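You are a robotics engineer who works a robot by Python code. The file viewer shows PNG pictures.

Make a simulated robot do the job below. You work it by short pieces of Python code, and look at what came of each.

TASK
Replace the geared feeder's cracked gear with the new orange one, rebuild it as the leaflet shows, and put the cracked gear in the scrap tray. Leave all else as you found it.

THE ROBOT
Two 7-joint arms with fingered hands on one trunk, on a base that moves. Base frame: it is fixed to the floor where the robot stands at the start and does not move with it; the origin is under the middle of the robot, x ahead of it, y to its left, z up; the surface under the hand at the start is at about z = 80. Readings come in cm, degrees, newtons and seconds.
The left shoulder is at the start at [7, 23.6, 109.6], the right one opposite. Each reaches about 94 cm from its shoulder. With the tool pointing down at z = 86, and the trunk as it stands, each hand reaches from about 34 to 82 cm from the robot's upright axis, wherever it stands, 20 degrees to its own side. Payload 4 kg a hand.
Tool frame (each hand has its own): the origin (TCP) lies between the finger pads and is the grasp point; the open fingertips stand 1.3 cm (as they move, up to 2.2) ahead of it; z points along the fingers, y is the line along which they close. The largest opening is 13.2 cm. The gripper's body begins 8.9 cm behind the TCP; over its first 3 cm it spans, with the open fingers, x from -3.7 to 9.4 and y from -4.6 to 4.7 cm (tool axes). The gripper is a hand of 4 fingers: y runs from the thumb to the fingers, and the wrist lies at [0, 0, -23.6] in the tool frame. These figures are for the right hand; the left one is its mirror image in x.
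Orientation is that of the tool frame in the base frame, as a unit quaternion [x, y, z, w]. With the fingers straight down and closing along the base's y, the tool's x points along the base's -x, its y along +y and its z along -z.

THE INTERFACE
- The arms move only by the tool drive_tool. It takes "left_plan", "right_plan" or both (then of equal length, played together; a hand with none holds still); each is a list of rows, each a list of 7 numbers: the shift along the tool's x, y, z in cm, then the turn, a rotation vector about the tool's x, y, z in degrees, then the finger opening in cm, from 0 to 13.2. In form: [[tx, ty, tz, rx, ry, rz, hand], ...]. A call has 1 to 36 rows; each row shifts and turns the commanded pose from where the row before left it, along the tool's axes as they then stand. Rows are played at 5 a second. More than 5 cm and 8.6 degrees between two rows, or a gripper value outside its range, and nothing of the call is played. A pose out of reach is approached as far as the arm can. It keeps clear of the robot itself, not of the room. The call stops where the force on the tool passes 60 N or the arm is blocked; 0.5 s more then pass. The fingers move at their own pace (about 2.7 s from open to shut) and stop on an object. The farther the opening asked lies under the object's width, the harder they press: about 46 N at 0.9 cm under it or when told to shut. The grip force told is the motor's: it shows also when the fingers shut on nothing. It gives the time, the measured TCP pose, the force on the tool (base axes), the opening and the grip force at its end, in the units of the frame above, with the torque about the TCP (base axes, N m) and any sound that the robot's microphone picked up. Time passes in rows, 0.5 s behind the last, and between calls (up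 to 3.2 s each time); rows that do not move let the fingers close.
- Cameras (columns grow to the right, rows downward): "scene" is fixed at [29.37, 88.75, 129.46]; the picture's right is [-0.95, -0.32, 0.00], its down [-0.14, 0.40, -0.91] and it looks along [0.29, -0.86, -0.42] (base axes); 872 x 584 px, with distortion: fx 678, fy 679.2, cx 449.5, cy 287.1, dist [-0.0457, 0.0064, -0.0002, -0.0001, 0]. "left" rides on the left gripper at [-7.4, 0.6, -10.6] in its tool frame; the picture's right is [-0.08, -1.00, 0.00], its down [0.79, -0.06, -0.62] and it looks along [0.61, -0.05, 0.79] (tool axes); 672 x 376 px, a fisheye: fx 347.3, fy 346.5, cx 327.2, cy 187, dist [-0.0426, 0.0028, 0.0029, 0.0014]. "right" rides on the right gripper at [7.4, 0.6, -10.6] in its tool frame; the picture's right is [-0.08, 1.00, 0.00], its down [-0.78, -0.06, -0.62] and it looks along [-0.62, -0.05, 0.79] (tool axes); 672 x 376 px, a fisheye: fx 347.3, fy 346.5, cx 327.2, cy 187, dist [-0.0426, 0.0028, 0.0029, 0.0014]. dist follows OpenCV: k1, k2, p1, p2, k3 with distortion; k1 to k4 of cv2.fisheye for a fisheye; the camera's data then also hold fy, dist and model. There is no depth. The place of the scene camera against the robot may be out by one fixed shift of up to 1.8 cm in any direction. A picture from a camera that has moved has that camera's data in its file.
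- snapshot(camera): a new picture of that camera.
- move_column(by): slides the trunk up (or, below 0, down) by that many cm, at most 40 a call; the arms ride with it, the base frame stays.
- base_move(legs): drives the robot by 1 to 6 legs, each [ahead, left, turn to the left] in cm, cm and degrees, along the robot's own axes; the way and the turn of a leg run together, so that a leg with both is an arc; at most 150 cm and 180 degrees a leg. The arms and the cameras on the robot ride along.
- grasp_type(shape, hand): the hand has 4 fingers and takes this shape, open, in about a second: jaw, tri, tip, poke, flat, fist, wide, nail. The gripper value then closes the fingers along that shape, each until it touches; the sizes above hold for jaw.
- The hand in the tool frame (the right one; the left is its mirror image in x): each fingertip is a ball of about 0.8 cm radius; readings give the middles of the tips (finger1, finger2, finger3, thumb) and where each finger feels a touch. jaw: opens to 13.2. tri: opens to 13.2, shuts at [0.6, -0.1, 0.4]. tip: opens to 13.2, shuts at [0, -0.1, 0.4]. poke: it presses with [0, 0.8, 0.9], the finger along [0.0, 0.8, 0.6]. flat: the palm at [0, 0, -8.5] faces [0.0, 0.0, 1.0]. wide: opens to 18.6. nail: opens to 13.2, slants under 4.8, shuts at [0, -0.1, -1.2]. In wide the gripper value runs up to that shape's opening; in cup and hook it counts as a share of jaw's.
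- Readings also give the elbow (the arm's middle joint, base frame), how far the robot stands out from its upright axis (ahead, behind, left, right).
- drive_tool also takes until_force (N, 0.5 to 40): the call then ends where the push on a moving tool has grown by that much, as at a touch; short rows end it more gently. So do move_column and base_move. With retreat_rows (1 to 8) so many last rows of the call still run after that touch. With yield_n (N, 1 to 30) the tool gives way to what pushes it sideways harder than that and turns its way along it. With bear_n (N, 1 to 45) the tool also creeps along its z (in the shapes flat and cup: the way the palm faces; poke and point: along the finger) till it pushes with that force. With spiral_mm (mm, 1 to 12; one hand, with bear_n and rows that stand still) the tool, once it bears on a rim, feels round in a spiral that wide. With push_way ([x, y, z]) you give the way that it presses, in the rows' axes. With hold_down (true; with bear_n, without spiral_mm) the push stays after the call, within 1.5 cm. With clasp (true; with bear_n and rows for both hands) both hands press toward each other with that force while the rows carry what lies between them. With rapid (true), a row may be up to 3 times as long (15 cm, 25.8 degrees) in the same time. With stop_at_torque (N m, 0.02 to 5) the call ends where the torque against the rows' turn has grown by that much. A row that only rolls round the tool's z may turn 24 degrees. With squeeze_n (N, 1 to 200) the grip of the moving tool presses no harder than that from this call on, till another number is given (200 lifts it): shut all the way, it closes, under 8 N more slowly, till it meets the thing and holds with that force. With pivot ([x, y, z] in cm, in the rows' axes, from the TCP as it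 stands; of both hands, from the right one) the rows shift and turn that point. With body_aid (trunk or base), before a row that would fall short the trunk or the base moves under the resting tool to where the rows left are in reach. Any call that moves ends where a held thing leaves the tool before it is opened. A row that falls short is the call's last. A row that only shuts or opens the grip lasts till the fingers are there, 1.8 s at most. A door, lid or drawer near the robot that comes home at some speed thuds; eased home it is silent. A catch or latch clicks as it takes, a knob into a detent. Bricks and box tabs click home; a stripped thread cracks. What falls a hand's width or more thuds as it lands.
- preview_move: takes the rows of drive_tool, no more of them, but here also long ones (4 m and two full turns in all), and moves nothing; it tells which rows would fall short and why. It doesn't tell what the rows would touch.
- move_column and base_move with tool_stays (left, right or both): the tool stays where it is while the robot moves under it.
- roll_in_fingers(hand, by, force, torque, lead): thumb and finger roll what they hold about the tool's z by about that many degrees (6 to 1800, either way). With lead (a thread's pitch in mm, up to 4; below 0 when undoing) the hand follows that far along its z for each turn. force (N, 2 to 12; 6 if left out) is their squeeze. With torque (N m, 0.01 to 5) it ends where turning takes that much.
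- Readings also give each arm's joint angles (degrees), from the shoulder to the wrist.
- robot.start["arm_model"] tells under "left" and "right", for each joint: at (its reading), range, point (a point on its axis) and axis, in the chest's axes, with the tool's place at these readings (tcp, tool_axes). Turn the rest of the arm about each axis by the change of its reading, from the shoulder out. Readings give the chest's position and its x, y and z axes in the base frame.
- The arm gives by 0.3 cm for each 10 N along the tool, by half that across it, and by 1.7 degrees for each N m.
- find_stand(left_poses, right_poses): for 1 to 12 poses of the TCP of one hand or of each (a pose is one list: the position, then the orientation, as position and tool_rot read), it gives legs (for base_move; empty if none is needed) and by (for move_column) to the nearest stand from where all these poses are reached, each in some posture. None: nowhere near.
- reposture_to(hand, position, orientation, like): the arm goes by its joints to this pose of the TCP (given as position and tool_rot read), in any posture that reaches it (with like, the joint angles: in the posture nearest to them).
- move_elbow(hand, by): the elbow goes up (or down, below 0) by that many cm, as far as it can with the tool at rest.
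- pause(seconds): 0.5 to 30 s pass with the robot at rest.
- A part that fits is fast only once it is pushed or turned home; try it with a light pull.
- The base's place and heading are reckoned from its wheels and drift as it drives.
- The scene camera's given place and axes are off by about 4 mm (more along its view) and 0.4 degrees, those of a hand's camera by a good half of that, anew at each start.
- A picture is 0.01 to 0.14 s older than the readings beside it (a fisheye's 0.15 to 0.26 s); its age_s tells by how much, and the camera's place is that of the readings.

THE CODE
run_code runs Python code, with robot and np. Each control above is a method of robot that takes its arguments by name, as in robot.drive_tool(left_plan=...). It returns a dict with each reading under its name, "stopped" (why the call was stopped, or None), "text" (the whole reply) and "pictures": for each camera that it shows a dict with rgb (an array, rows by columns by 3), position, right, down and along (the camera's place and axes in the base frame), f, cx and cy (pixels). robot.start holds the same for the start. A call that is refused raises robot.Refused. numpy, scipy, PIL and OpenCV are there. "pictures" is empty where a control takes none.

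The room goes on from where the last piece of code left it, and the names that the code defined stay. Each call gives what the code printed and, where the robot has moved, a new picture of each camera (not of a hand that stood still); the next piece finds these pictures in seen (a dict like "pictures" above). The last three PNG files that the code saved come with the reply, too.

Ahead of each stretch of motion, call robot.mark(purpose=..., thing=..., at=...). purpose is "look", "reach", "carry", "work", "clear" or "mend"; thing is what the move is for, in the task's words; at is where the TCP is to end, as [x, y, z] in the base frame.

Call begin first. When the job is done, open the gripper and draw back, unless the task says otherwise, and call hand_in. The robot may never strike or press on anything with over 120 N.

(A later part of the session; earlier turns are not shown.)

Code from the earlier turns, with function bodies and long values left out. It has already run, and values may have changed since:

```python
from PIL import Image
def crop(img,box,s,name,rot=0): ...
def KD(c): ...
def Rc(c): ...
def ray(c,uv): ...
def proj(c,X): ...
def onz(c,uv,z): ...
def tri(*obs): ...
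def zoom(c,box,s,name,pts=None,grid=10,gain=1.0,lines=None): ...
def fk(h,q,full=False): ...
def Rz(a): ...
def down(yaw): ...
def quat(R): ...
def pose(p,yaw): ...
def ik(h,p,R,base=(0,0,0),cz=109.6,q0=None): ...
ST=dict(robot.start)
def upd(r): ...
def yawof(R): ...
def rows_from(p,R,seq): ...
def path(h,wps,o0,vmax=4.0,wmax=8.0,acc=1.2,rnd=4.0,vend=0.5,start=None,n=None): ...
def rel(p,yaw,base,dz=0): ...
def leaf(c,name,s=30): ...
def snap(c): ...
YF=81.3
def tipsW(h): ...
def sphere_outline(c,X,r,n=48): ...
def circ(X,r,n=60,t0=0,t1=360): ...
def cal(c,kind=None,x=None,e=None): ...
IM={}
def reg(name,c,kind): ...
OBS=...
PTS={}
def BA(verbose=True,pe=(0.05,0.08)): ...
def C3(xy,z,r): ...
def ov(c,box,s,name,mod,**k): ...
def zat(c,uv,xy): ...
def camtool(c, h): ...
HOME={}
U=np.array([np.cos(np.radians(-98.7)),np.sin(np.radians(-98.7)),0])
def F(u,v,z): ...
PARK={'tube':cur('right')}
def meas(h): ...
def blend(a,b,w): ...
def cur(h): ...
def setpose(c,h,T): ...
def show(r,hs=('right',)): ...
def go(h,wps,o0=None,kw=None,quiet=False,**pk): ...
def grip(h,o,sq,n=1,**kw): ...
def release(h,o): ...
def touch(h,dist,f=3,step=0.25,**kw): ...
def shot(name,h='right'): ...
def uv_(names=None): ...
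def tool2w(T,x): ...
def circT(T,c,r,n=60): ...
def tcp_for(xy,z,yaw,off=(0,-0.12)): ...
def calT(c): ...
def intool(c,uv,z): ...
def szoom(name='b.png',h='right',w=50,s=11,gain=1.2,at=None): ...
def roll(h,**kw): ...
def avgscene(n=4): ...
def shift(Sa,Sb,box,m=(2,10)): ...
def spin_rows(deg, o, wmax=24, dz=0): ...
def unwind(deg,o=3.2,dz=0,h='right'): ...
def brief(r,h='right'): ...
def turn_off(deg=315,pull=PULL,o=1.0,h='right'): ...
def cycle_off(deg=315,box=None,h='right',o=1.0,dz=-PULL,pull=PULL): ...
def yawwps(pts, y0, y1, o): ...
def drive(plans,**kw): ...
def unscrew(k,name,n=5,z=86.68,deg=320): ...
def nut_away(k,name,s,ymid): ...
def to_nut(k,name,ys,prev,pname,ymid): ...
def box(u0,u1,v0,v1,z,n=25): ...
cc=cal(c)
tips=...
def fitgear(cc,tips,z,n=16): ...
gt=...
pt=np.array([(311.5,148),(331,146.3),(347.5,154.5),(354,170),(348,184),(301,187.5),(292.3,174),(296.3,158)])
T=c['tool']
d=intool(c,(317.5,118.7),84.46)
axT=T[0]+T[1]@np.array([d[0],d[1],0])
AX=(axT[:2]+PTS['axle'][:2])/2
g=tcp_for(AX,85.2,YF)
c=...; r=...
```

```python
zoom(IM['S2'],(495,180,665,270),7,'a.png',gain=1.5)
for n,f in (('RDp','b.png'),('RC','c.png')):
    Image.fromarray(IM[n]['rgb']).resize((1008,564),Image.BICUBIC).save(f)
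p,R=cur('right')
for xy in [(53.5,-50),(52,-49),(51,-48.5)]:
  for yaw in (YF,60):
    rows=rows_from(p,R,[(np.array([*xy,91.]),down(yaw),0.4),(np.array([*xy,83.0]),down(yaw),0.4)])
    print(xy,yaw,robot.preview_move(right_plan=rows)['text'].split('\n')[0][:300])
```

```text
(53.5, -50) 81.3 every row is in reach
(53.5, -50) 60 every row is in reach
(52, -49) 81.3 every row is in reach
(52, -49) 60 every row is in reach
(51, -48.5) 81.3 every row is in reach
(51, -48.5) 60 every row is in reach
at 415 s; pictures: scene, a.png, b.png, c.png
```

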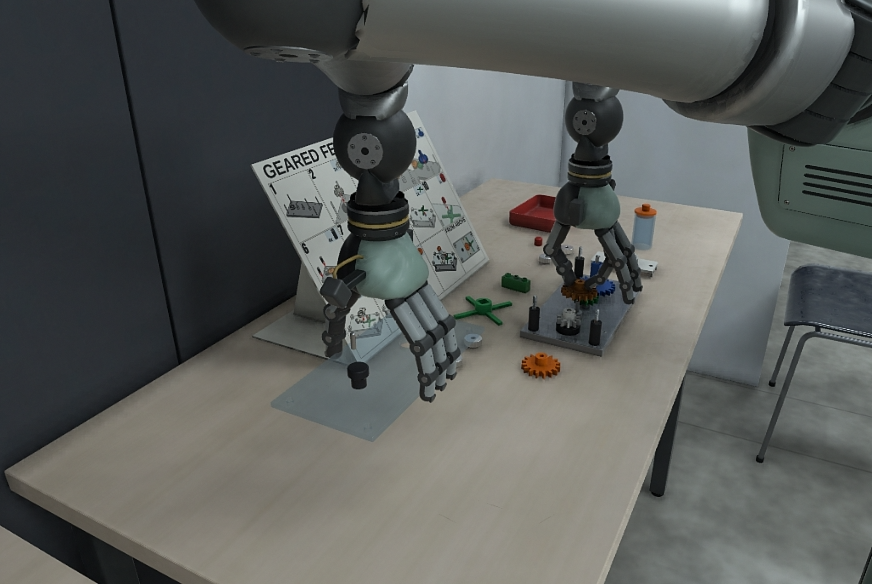

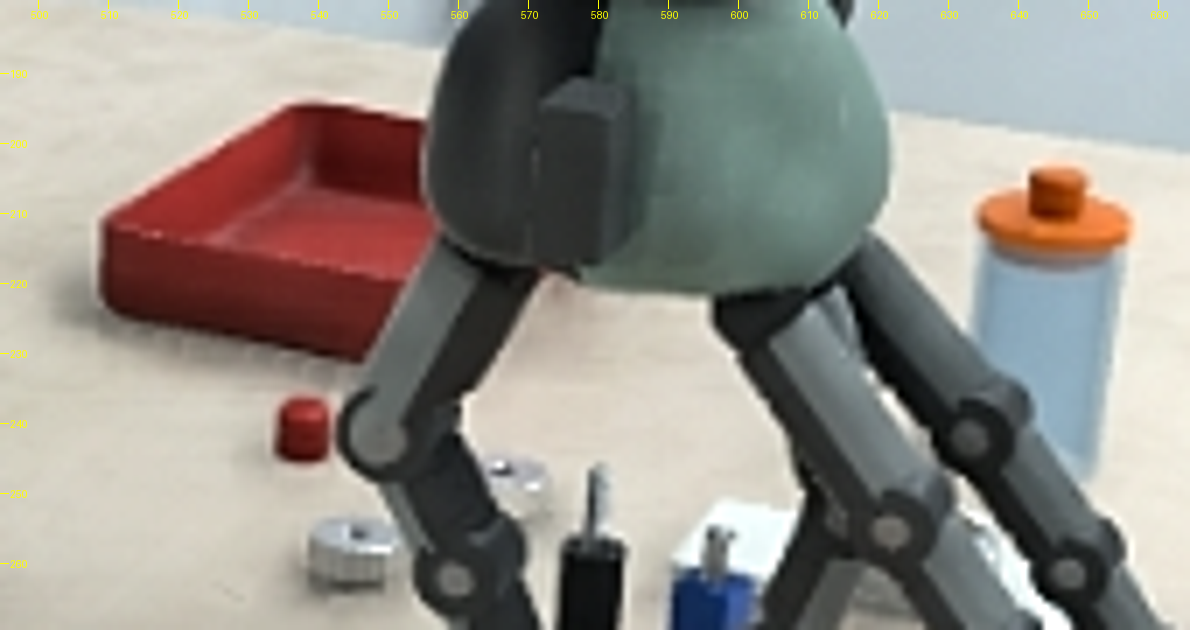

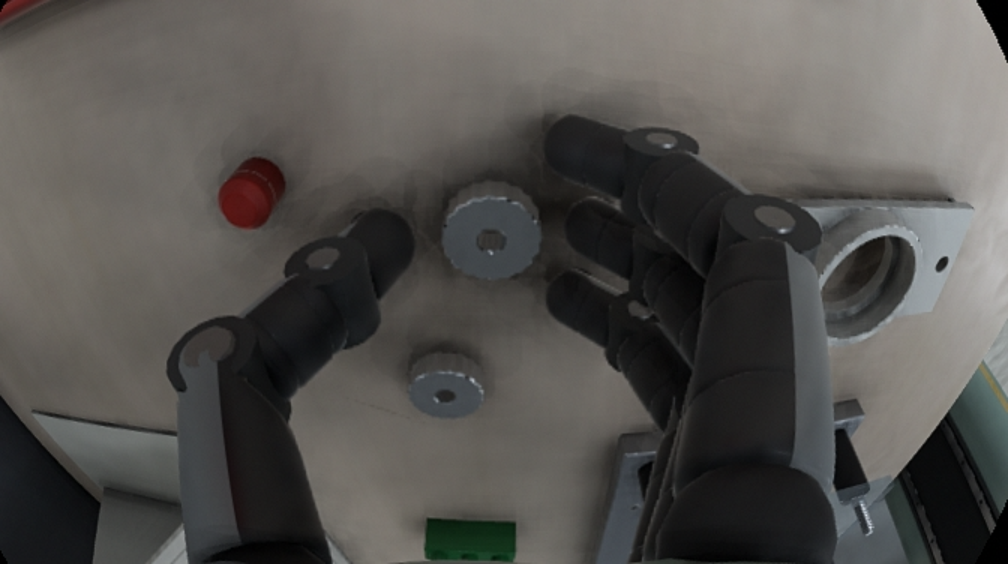

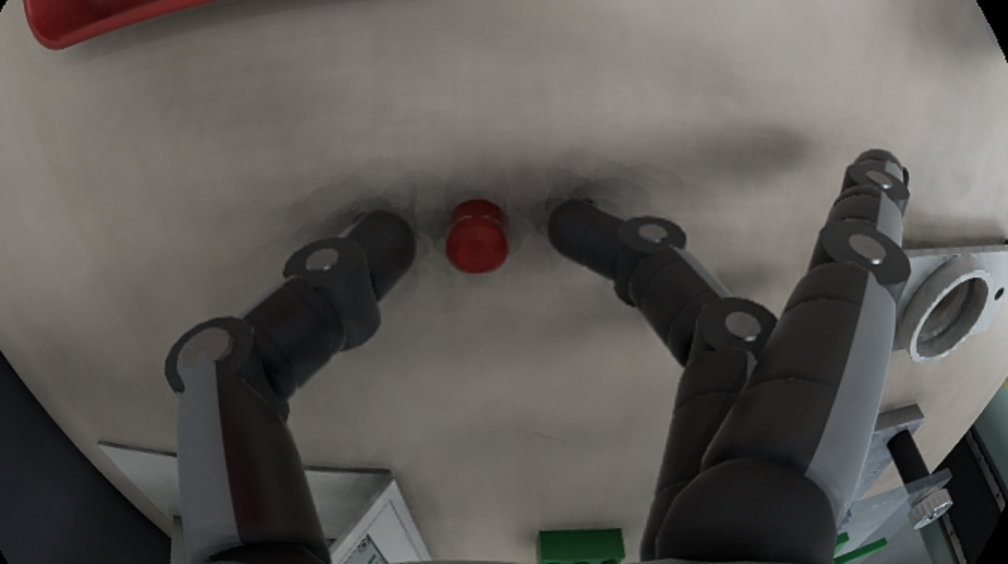

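```python
robot.mark(purpose='carry',thing='cracked gear',at=[53.5,-50,82.6])
wps=[(np.array([41.0,-6.0,91.8]),down(YF),0.4),(np.array([52.5,-46,91.5]),down(78),0.4),(np.array([53.5,-50,87.5]),down(77),0.4)]
r=go('right',wps,vmax=4,acc=1.0,rnd=4)
r=upd(robot.pause(seconds=0.5)); c=shot('R48'); Image.fromarray(c['rgb']).resize((1344,752),Image.BICUBIC).save('a.png')
S=szoom('b.png',w=60,s=8,at=[53.5,-50,84])
```

```text
t 419.5 stopped: None
  right [ 53.73 -49.91  87.61] yaw 77.3 | cmd [ 53.54 -49.98  87.52] 77.1 [0.01 0.01] F [-0.4, 0.1, 0.2] T [0.0, 0.02, -0.01] open 1.59 grip 9.9
   q [92.4, 20.4, -138.8, 26.9, -65.4, 42.9, -84.7] tips [[2.34, 7.79, 0.4], [0.03, 1.3, 0.44], [-2.34, 7.68, 0.42], [0.01, -1.59, 0.31]]
    left_touch [[-2.3, 5.88, 0.62], [-0.01, 5.85, 0.58], [2.31, 5.91, 0.66], [0.05, -6.13, 0.27]]
    right_touch [None, [-0.2, 0.9, 0.39], None, [0.0, -0.91, 0.31]]
at 420 s; pictures: scene, right, a.png, b.png
```

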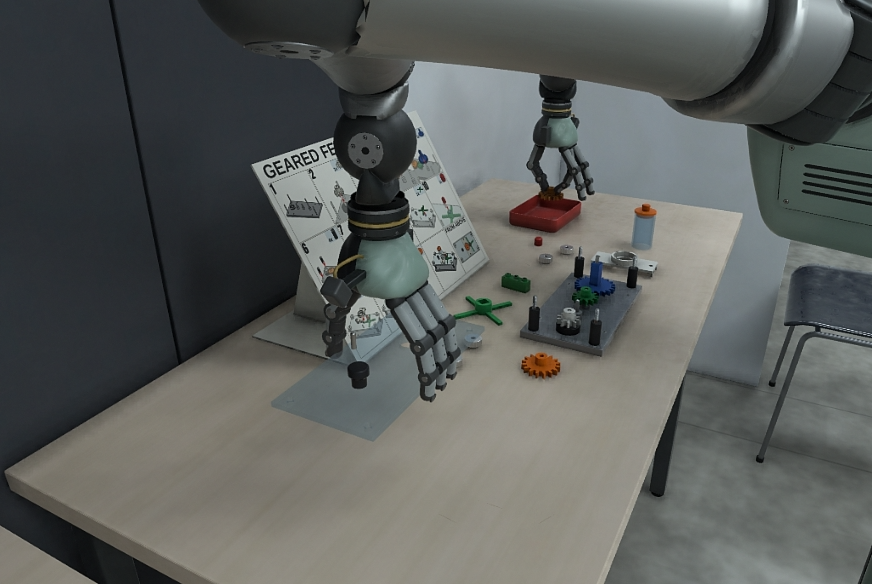

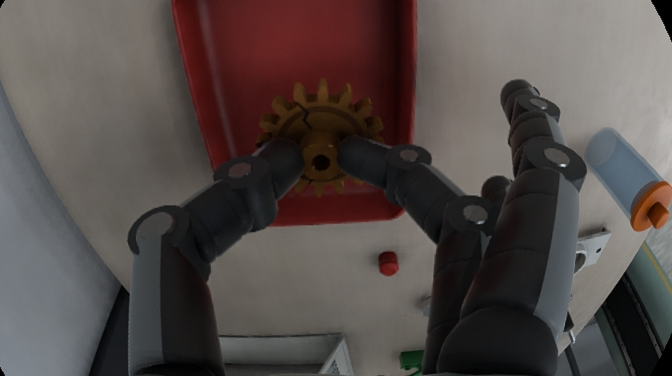

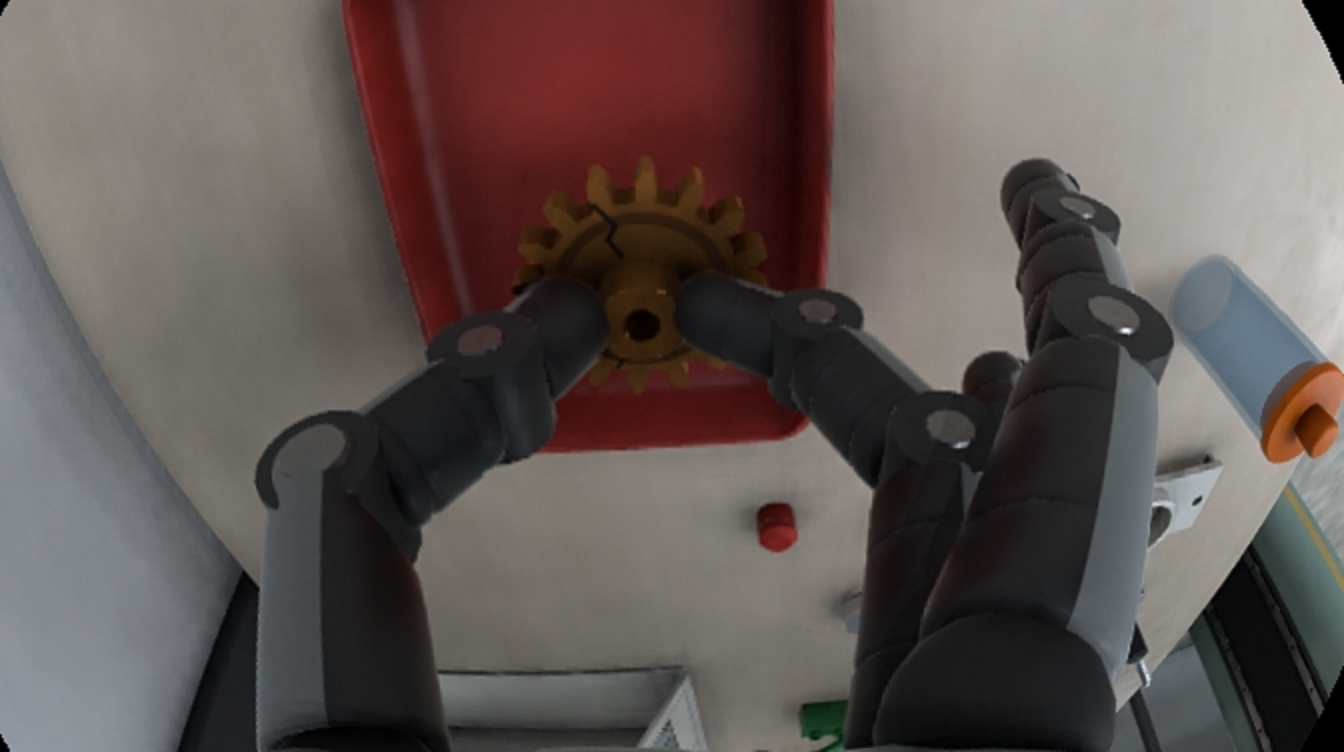

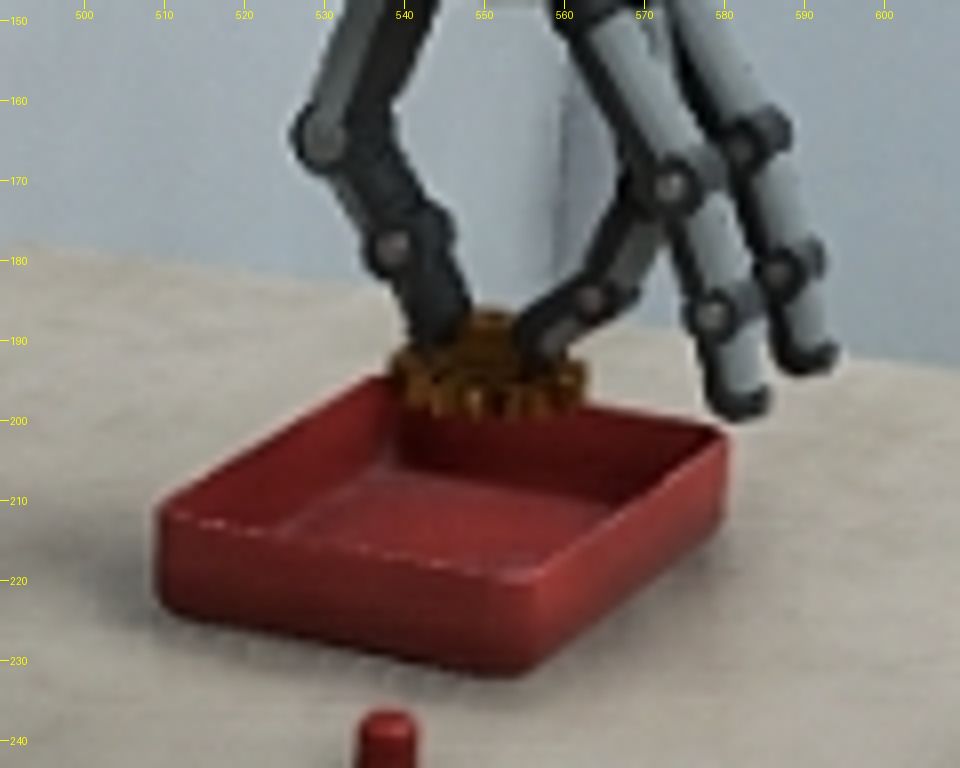

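```python
c=IM['R48']
for uv in [(417,0),(416,70),(413,140),(171,0),(188,80),(213,172),(280,226),(390,220)]:
    print(uv,np.round(intool(c,uv,82.7),2))
print(onz(cal(IM['S2'],'scene'),np.array([(509,223),(555,232),(580,213)]),80.1))
```

```text
(417, 0) [5.23 4.56 4.84]
(416, 70) [1.75 4.56 4.84]
(413, 140) [-2.18  4.59  4.85]
(171, 0) [ 6.5  -6.58  4.84]
(188, 80) [ 2.24 -6.58  4.85]
(213, 172) [-3.46 -6.62  4.85]
(280, 226) [-7.94 -3.37  4.85]
(390, 220) [-7.92  3.57  4.85]
[[ 61.26 -45.09  80.1 ]
 [ 50.91 -42.84  80.1 ]
 [ 47.93 -56.69  80.1 ]]
at 420 s; pictures: none, as the robot has not moved
```

```python
p,R=cur('right'); g=p+R@np.array([-0.6,-0.65,0]); g[2]=83.1
r=go('right',[(g+[0,0,2],R,0.4),(g,R,0.4)],vmax=1.5,rnd=1.0,kw=dict(until_force=3))
if r['stopped'] is None: r=touch('right',1.0,1.5,0.2)
brief(r); szoom('b.png',w=60,s=8,at=[53.5,-50,84])
```

```text
t 422.3 stopped: None
  right [ 54.32 -49.53  83.04] yaw 77.2 | cmd [ 54.31 -49.54  83.09] 77.1 [0.03 0.02] F [-0.3, -0.3, -0.3] T [0.01, -0.01, 0.0] open 1.59 grip 9.7
   q [86.3, 16.7, -145.5, 21.0, -56.8, 49.1, -78.3] tips [[2.34, 7.79, 0.4], [0.03, 1.3, 0.44], [-2.34, 7.68, 0.42], [0.01, -1.59, 0.31]]
    left_touch [[-2.37, 5.92, 0.49], [0.03, 5.92, 0.55], [2.23, 5.92, 0.59], [-0.04, -6.11, 0.32]]
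    right_touch [None, [-0.12, 0.85, 0.42], None, [0.0, -0.82, 0.27]]
t 423.8 stopped: stopped in row 5 (right hand): the force on the tool changed by as much as was asked; the commanded pose now lies on the row's line, as far along as the tool got
  right [ 54.33 -49.43  82.63] yaw 77.2 | cmd [ 54.31 -49.52  82.63] 77.1 [0.04 0.03] F [-0.7, -0.3, -0.3] T [0.01, 0.04, 0.0] open 1.6 grip 10.0
   q [85.8, 16.6, -145.9, 20.7, -55.9, 49.3, -77.6] tips [[2.34, 7.79, 0.4], [0.03, 1.3, 0.44], [-2.34, 7.68, 0.42], [0.01, -1.59, 0.31]]
    left_touch [[-2.33, 5.87, 0.63], [-0.02, 5.93, 0.62], [2.3, 5.97, 0.65], [0.07, -6.18, 0.24]]
    right_touch [None, [-0.1, 0.84, 0.35], None, [0.05, -0.82, 0.3]]
t 423.8 stopped in row 5 (right hand): the force on the tool changed by as much as was asked; the commanded pose now lies on the row's line, as far along as the tool got p [54.33, -49.43, 82.63] cmd [ 54.31 -49.52  82.63] Fmean None F [-0.7, -0.3, -0.3] T [0.01, 0.04, 0.0] grip 10.0 touch [None, [-0.1, 0.84, 0.35], None, [0.05, -0.82, 0.3]] j7 -77.6
at 424 s; pictures: scene, right, b.png
```

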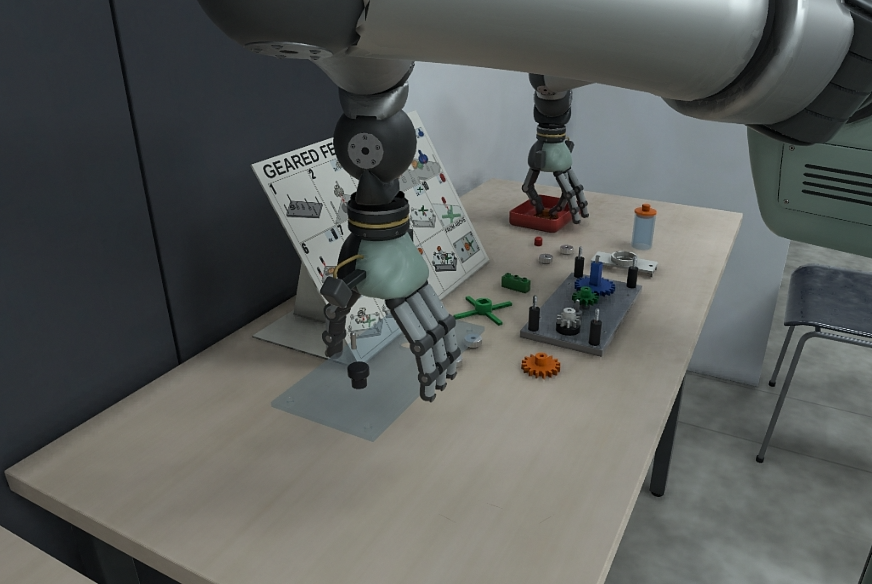

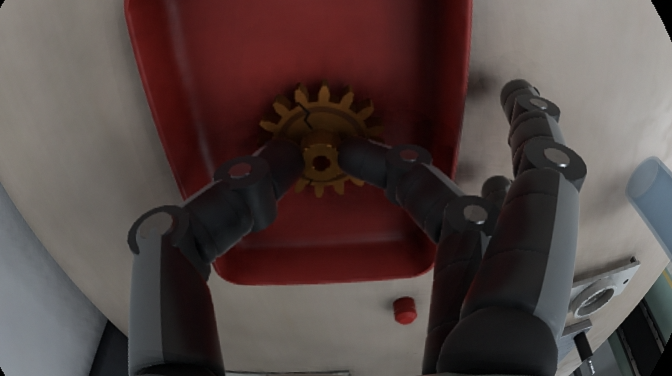

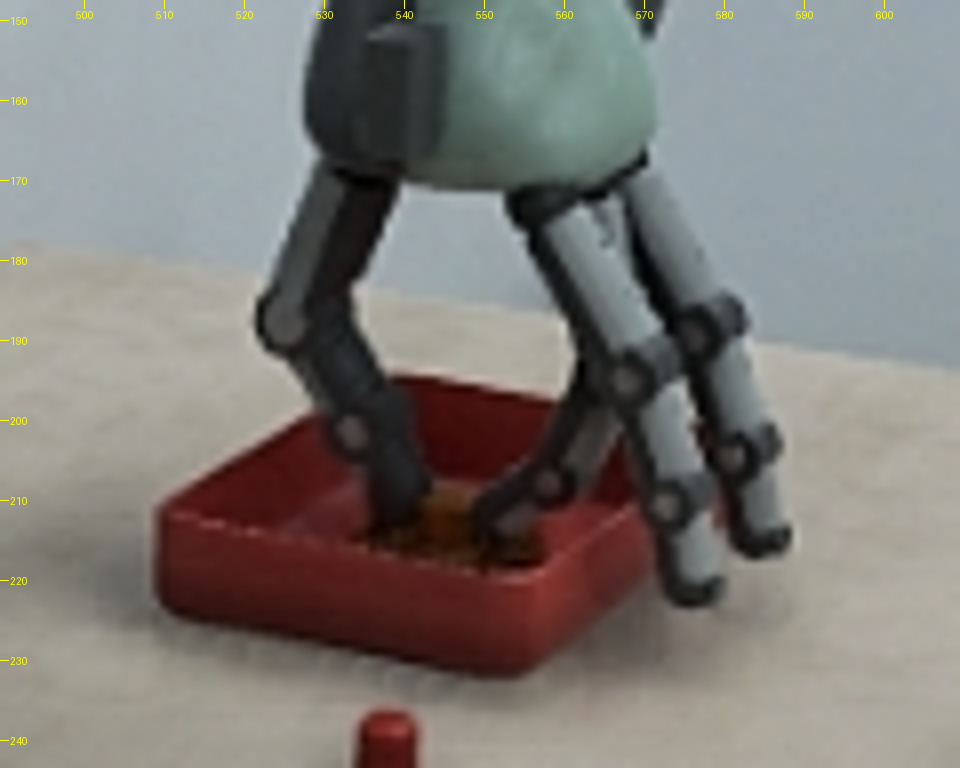

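```python
p,R=cur('right'); PARK['cracked']=(p,R)
robot.mark(purpose='clear',thing='cracked gear',at=[p[0],p[1],90])
r=drive({'right':[[0,0,0,0,0,0,2.6]]}); brief(r); shot('R49')
NG=np.array([43.0,9.9])
robot.mark(purpose='reach',thing='new orange gear',at=[43.0,9.9,82.3])
wps=[(np.array([p[0]-0.5,p[1]+1,90.5]),R,2.6),(F(4,2,92.3),down(YF),2.6),(F(-6.5,0.3,91.5),down(YF),2.6)]
r=go('right',wps,vmax=4.5,acc=1.0,rnd=4,vend=1.2)
c=shot('R50'); zoom(c,(240,0,420,220),5,'a.png',gain=1.4); szoom('b.png',w=60,s=8,at=[53.5,-50,84])
```

```text
t 425.1 None p [54.33, -49.45, 82.63] cmd [ 54.31 -49.52  82.63] Fmean [-0.07, 0.09, 0.67] F [-0.7, 0.4, 0.2] T [-0.01, -0.02, 0.05] grip 0.0 touch [None, None, None, [0.21, -2.41, 1.34]] j7 -77.6 
t 429.2 stopped: None
  right [40.99 -1.93 91.47] yaw 81.4 | cmd [40.9  -1.92 91.49] 81.3 [0.01 0.01] F [0.8, 0.2, -0.9] T [0.03, 0.01, 0.01] open 2.45 grip 0.1
   q [106.3, 14.2, -110.3, 120.1, -68.1, 5.5, 0.0] tips [[2.31, 10.01, -0.96], [0.02, 2.12, 0.58], [-2.39, 10.3, -1.22], [-0.06, -2.25, 0.39]]
    left_touch [[-2.28, 5.84, 0.55], [0.02, 5.83, 0.58], [2.27, 5.88, 0.51], [0.02, -6.1, 0.4]]
at 429 s; pictures: scene, right, a.png, b.png
```

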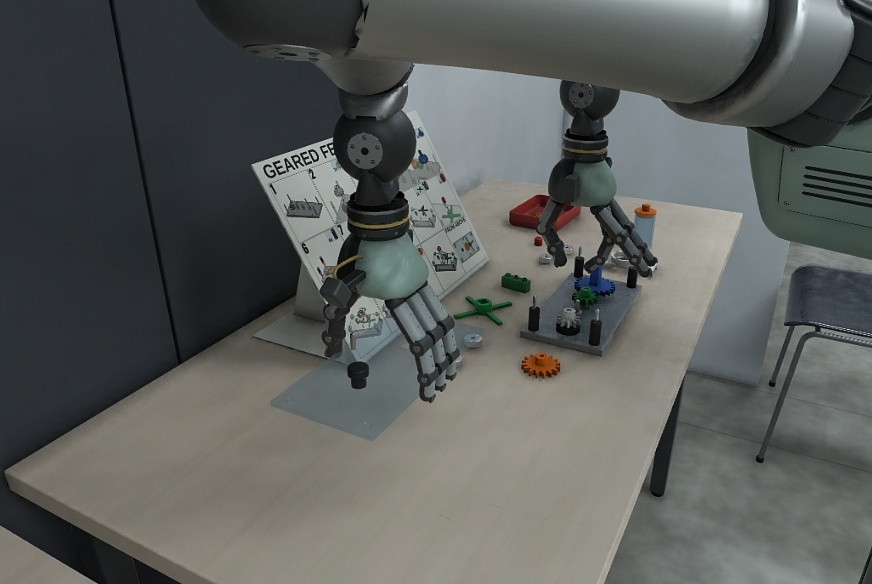

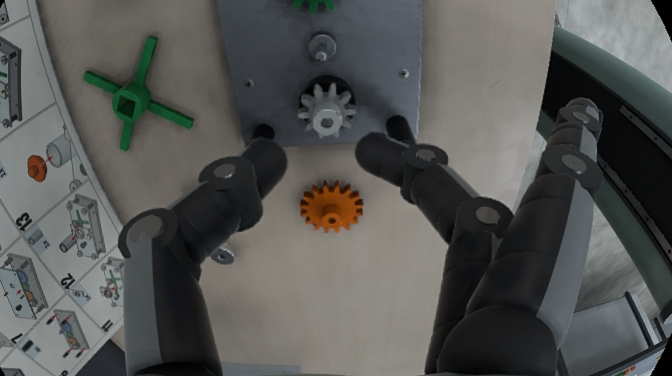

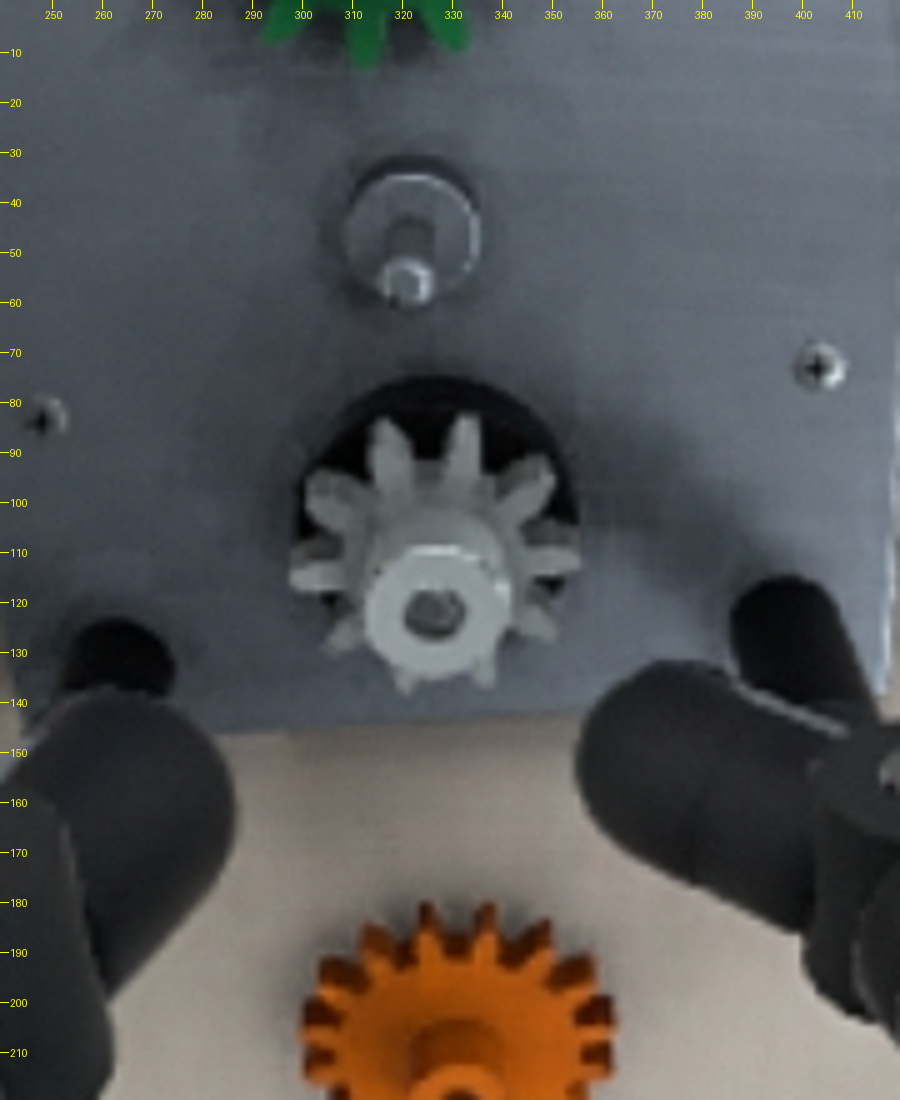

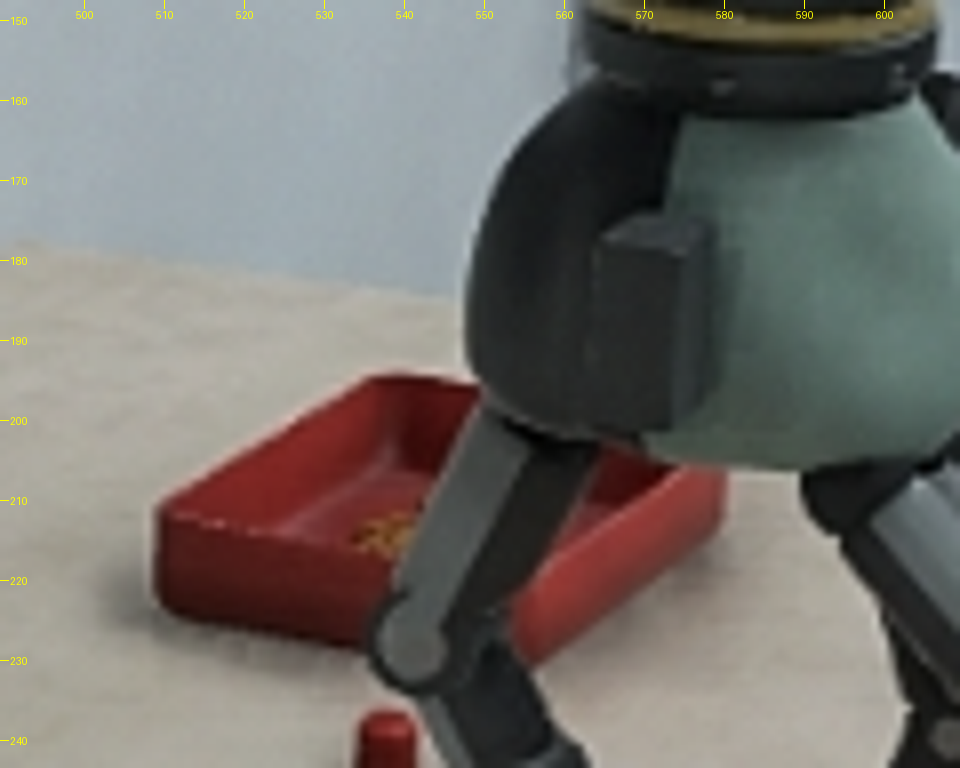

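```python
c=IM['R50']; zoom(c,(290,170,375,245),11,'a.png',gain=1.3)
cc=cal(c)
pt=np.array([(315.7,85),(333.7,84),(349,95),(355.3,111.7),(350,126),(337,136.3),(320.3,137.8),(305,129.3),(297.3,115),(301.5,98)])
print('pinion',fitgear(cc,pt,83.15,10))
print('axle',onz(cc,(320.5,56),84.4),onz(cc,(321.8,46.5),82.3))
gc=onz(cc,(320.5,56),84.4)[:2]+4.23*U[:2]
P=onz(cc,np.array([(293.3,7.5),(312.3,13),(331.8,9.2)]),83.15)[:,:2]-gc
print('green',np.degrees(np.arctan2(P[:,1],P[:,0])),np.linalg.norm(P,axis=1))
```

```text
pinion (array([41.24,  0.03]), np.float64(1.8045399665616946), np.float64(-8.836131216241382), np.float64(0.0780893308802324))
axle [40.64 -3.87 84.4 ] [40.61 -3.85 82.3 ]
green [ 42.58  72.97 103.37] [2.05 2.04 2.03]
at 429 s; pictures: a.png
```

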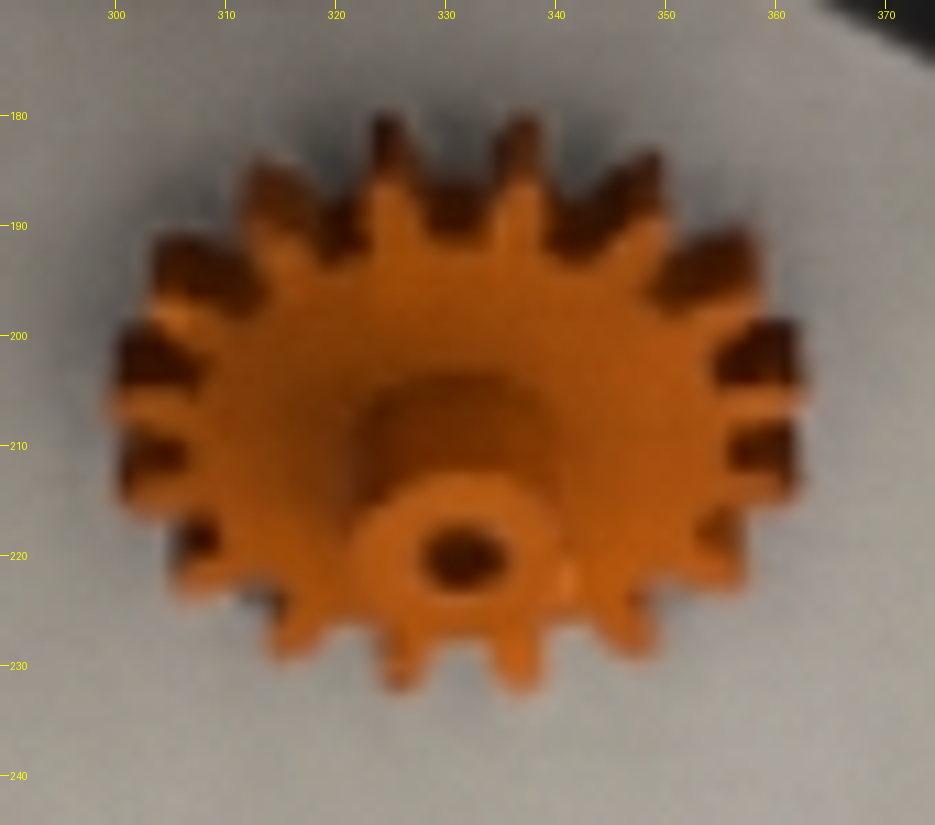

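```python
nt=np.array([(324.7,186),(337,186),(349,189.8),(358,197),(362.5,206),(361.8,214.6),(356.7,222.6),(348,229),(337,232.3),(326,232),(315,229),(306,223.3),(300.6,215.3),(299.5,206.5),(303.5,197.6),(313,190.3)])
f=fitgear(cc,nt,80.7); print(f, onz(cc,(331.5,220.3),82.0))
dphi=((f[2]-11.3+11.25)%22.5)-11.25; print('turn at pick',dphi)
yg=YF+dphi*0.5
g=tcp_for(NG,84.2,yg)
rows=path('right',[(F(-15,0.6,90.0),down(yg),2.6),(g,down(yg),2.6)],2.6,vmax=3,acc=1.0,rnd=3.5)
print(robot.preview_move(right_plan=rows)['text'])
```

```text
(array([43.12, 10.06]), np.float64(2.6271696922117034), np.float64(-0.5685458571102416), np.float64(0.030158773268231798)) [43.07  9.96 82.  ]
turn at pick 10.631454142889758
every row is in reach
right fingertips at the last pose, as now bent (base frame): [[32.8, 8.2, 85.1], [40.9, 10.0, 83.5], [32.8, 12.8, 85.3], [45.2, 9.7, 83.7]]
at 429 s; pictures: scene
```

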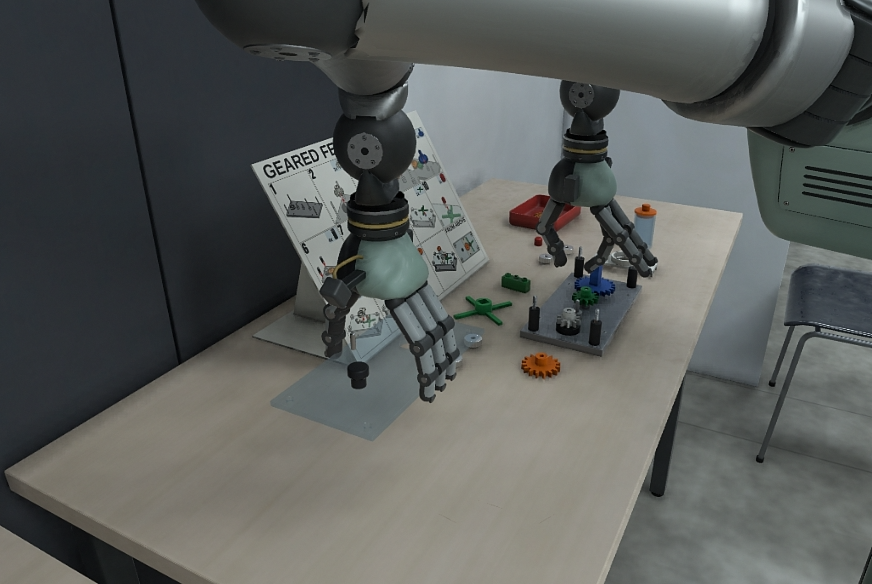

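```python
yg=YF+dphi
g=tcp_for(NG,83.9,yg)
r=go('right',[(F(-16,0.6,90.0),down(yg),2.6),(g,down(yg),2.6)],vmax=3,acc=1.0,rnd=3.5)
r=upd(robot.pause(seconds=0.5)); c=shot('R51')
ov(c,(240,50,420,230),6,'a.png',[C3(NG,82.0,0.8),C3(NG,80.7,2.65)],gain=1.3)
```

```text
t 431.3 stopped: None
  right [43.    9.85 83.72] yaw 91.9 | cmd [42.9   9.89 83.87] 91.9 [ 0.03 -0.03] F [1.1, 0.1, 0.2] T [-0.01, -0.04, 0.01] open 2.45 grip 0.1
   q [97.4, -7.5, -113.9, 103.0, -64.3, 1.3, -5.3] tips [[2.31, 10.01, -0.96], [0.02, 2.12, 0.58], [-2.39, 10.3, -1.22], [-0.06, -2.25, 0.39]]
    left_touch [[-2.31, 5.88, 0.58], [-0.01, 5.97, 0.55], [2.32, 5.98, 0.58], [0.03, -6.14, 0.4]]
at 432 s; pictures: scene, right, a.png
```

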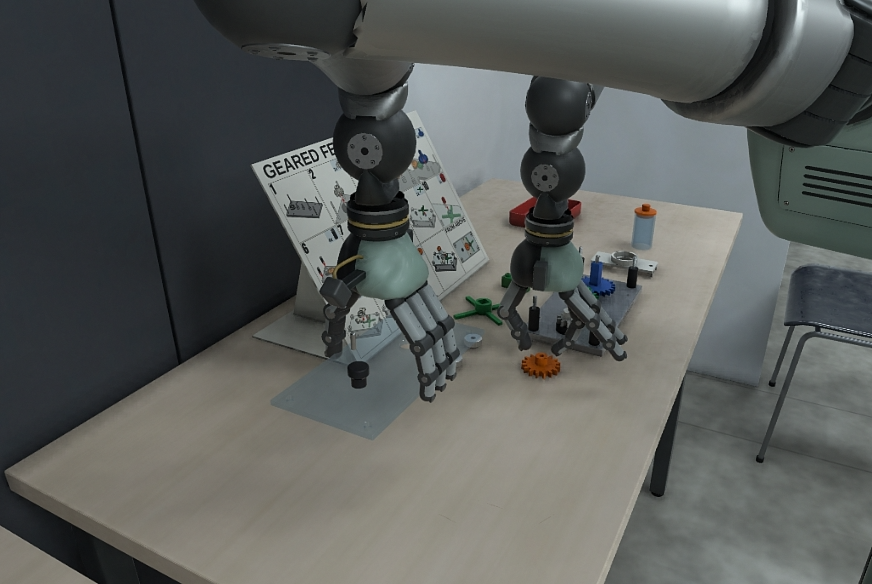

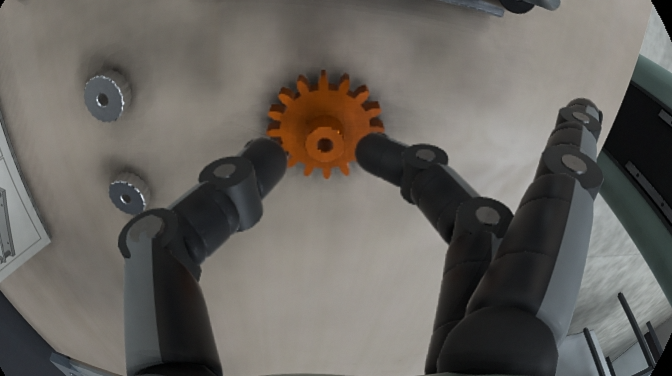

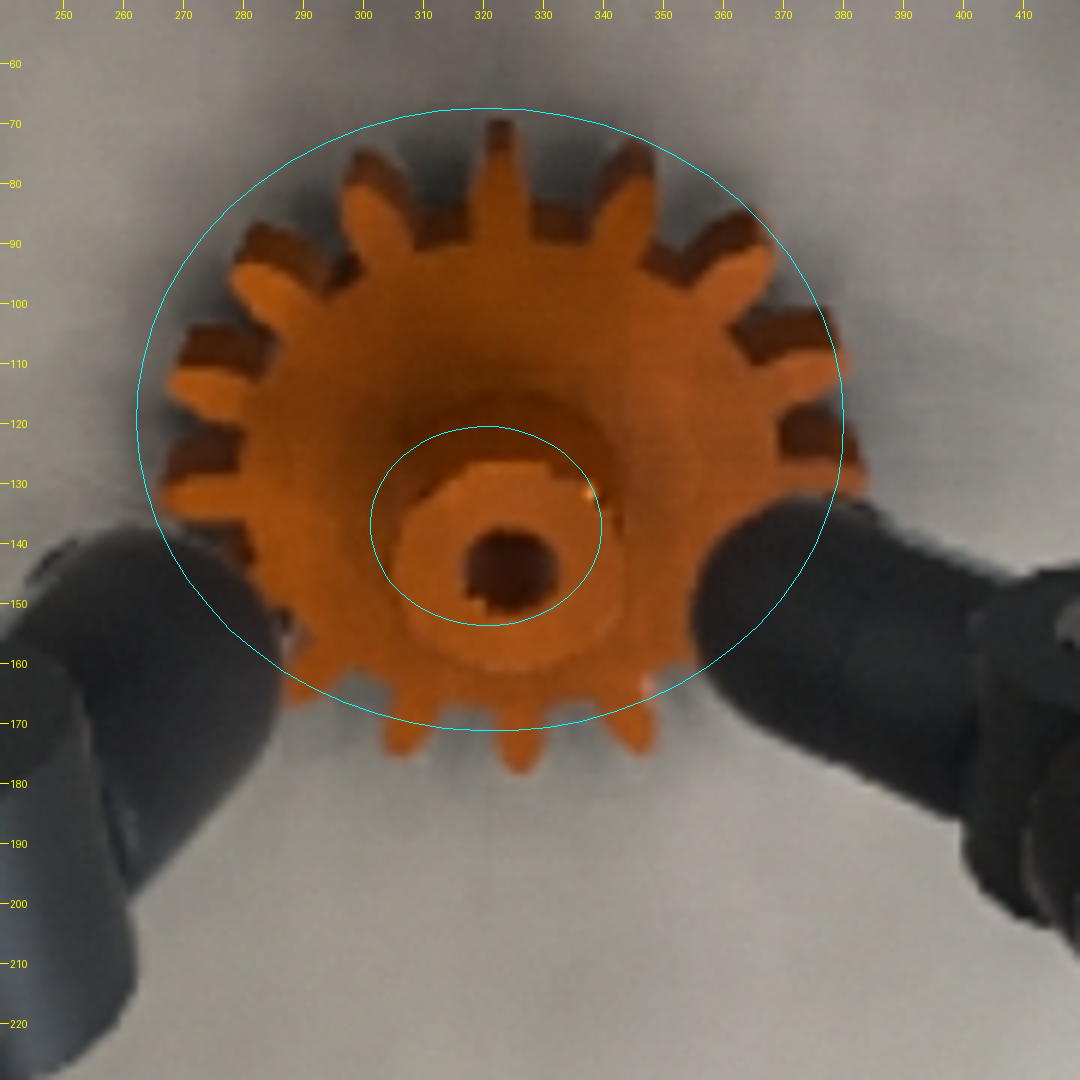

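```python
c=IM['R51']
t2=np.array([(322.7,75),(346.5,78.5),(367,91.5),(380.3,110),(383.7,130.5),(346.7,174.6),(326,178.3),(305.5,175.3),(288,166),(266.5,133),(267.3,112.7),(278.5,94.3),(298.3,80.5)])
for z in (80.6,80.75,80.9): print(z,fitgear(calT(c),t2,z))
d=intool(c,(324.5,144.3),82.05); print(d, 'ref',intool(IM['R45'],(318,159.5),84.46))
p,R=cur('right'); g=p+R@np.array([d[0]-0.0,d[1]+0.12,0]); g[2]=82.65
r=go('right',[(g+[0,0,0.5],R,2.6),(g,R,2.6)],vmax=0.8,rnd=0.4,kw=dict(until_force=3))
if r['stopped'] is None: r=touch('right',0.7,1.5,0.15)
c=shot('R52'); zoom(c,(240,80,420,260),6,'a.png',gain=1.3)
```

```text
80.6 (array([42.86, 10.33]), np.float64(2.7036374245741857), np.float64(-0.44480209927428127), np.float64(0.03591703326249851))
80.75 (array([42.85, 10.25]), np.float64(2.6744776778784183), np.float64(-0.4448020993117255), np.float64(0.03552965457365431))
80.9 (array([42.85, 10.17]), np.float64(2.645317931176659), np.float64(-0.44480209928974046), np.float64(0.03514227584306662))
[-0.32  0.07  1.76] ref [-0.03 -0.14  0.18]
t 432.8 stopped: None
  right [42.91 10.14 82.48] yaw 91.9 | cmd [42.74 10.19 82.62] 91.9 [ 0.05 -0.05] F [0.3, 0.3, -0.2] T [0.0, -0.01, -0.01] open 2.45 grip 0.0
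   q [96.0, -8.4, -114.9, 102.2, -63.7, 0.2, -5.3] tips [[2.31, 10.01, -0.96], [0.02, 2.12, 0.58], [-2.39, 10.3, -1.22], [-0.06, -2.25, 0.39]]
    left_touch [[-2.27, 5.9, 0.61], [0.05, 5.87, 0.56], [2.31, 5.86, 0.56], [0.04, -6.14, 0.36]]
t 434.1 stopped: stopped in row 4 (right hand): the force on the tool changed by as much as was asked; the commanded pose now lies on the row's line, as far along as the tool got
  right [42.77 10.21 82.34] yaw 91.9 | cmd [42.74 10.2  82.34] 91.9 [ 0.07 -0.07] F [-0.5, 0.1, 0.1] T [0.01, 0.01, 0.03] open 2.46 grip 0.0
   q [95.7, -8.5, -115.1, 101.8, -63.6, 0.0, -5.5] tips [[2.31, 10.01, -0.96], [0.02, 2.12, 0.58], [-2.39, 10.3, -1.22], [-0.06, -2.25, 0.39]]
    left_touch [[-2.35, 5.94, 0.47], [-0.11, 5.94, 0.52], [2.33, 5.9, 0.48], [0.0, -6.11, 0.32]]
at 434 s; pictures: scene, right, a.png
```

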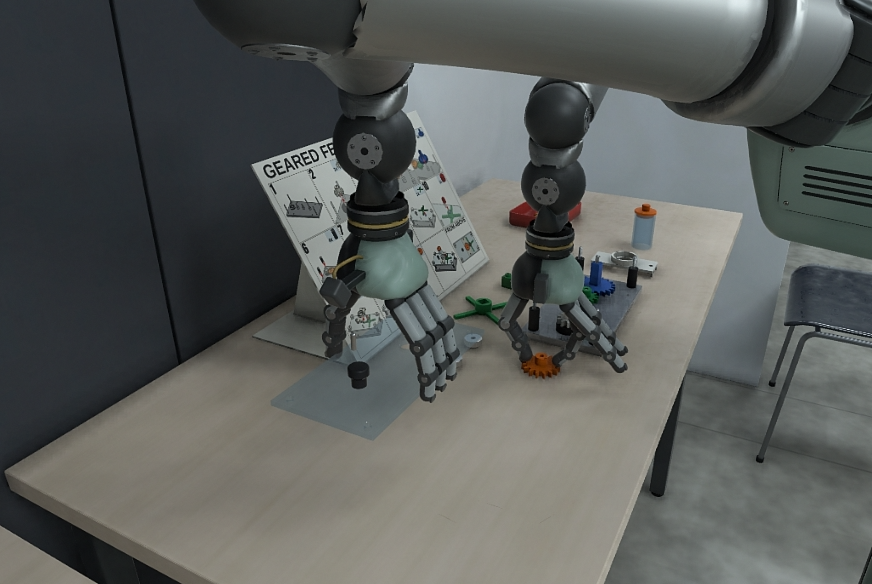

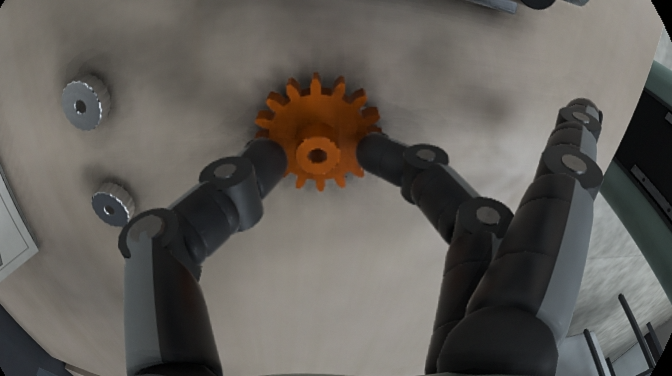

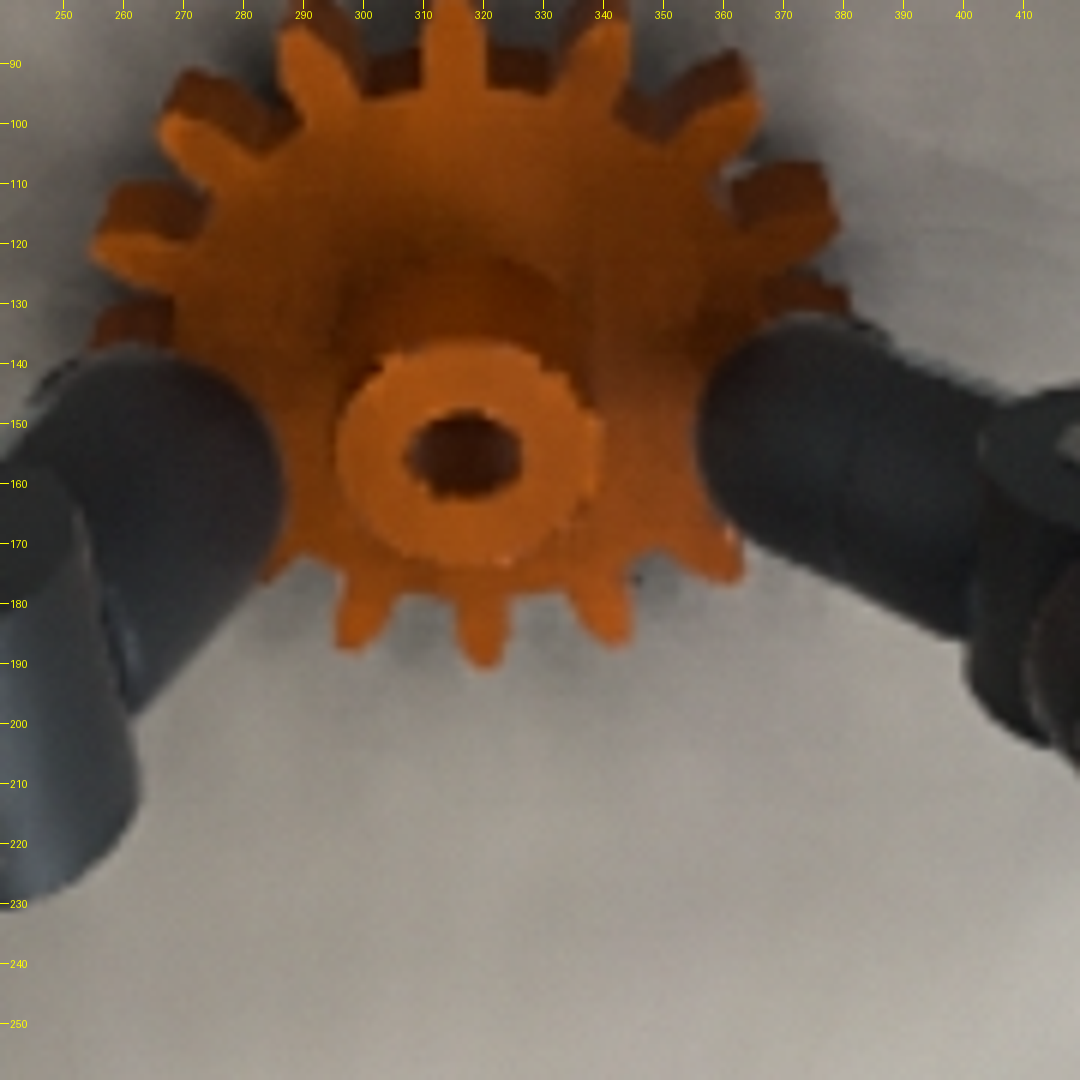

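```python
r=drive({'right':[[0.1,-0.03,0.03,0,0,0,2.5],[0,0,0,0,0,0,0.4],[0,0,0,0,0,0,0.4],[0,0,0,0,0,0,0.4]]},squeeze_n=10); show(r)
c=shot('R53'); zoom(c,(240,60,420,220),5,'a.png',gain=1.3)
if ST['right_finger_force']>6:
    p,R=cur('right'); H=HOME['gear']
    robot.mark(purpose='carry',thing='new orange gear',at=list(H[0]))
    r=go('right',[(p+[0,0,7.0],down(yg-2),0.4,2.0),(H[0]+[0,0,4.9],H[1],0.4),(H[0]+[0,0,2.95],H[1],0.4,1.0)],vmax=3,acc=0.8,rnd=2.2)
    r=upd(robot.pause(seconds=0.5)); brief(r)
    c=shot('R54'); zoom(c,(240,0,420,220),5,'b.png',gain=1.4); zoom(IM['R47'],(240,0,420,220),5,'c.png',gain=1.4)
```

```text
t 435.4 stopped: None
  right [42.82 10.2  82.28] yaw 91.9 | cmd [42.78 10.11 82.31] 91.9 [ 0.09 -0.08] F [-0.5, 0.1, -0.4] T [0.0, 0.0, 0.02] open 1.19 grip 10.0
   q [95.7, -8.3, -115.2, 101.9, -63.5, 0.0, -5.7] tips [[2.27, 9.77, -0.78], [0.04, 1.25, 0.53], [-2.33, 9.96, -0.83], [-0.01, -1.6, 0.39]]
    left_touch [[-2.26, 5.94, 0.49], [0.02, 5.91, 0.58], [2.32, 5.84, 0.51], [0.03, -6.06, 0.39]]
    right_mean force [-0.2, -0.02, 0.92]
    right_touch [None, [-0.03, 0.69, 0.5], None, [0.04, -0.93, 0.38]]
t 438.3 stopped: None
  right [40.24 -3.75 87.6 ] yaw 81.1 | cmd [40.27 -3.68 87.61] 81.2 [-0.1  -0.03] F [-0.6, -0.3, 0.3] T [-0.04, 0.0, 0.02] open 1.26 grip 9.9
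   q [101.6, 16.4, -113.6, 119.3, -66.9, 0.2, -3.4] tips [[2.25, 7.81, 0.39], [0.04, 1.25, 0.53], [-2.29, 8.12, 0.35], [0.03, -1.52, 0.35]]
    left_touch [[-2.25, 5.89, 0.43], [-0.01, 5.92, 0.48], [2.2, 5.81, 0.61], [-0.03, -6.09, 0.41]]
    right_touch [None, [0.01, 0.73, 0.49], None, [-0.05, -0.87, 0.34]]
t 438.8 None p [40.23, -3.74, 87.62] cmd [40.27 -3.68 87.61] Fmean [-0.05, 0.42, -0.6] F [-0.2, -0.6, 0.4] T [0.03, 0.0, 0.01] grip 10.4 touch [None, [-0.01, 0.71, 0.52], None, [-0.01, -0.97, 0.44]] j7 -3.3
at 439 s; pictures: scene, right, a.png, b.png, c.png
```

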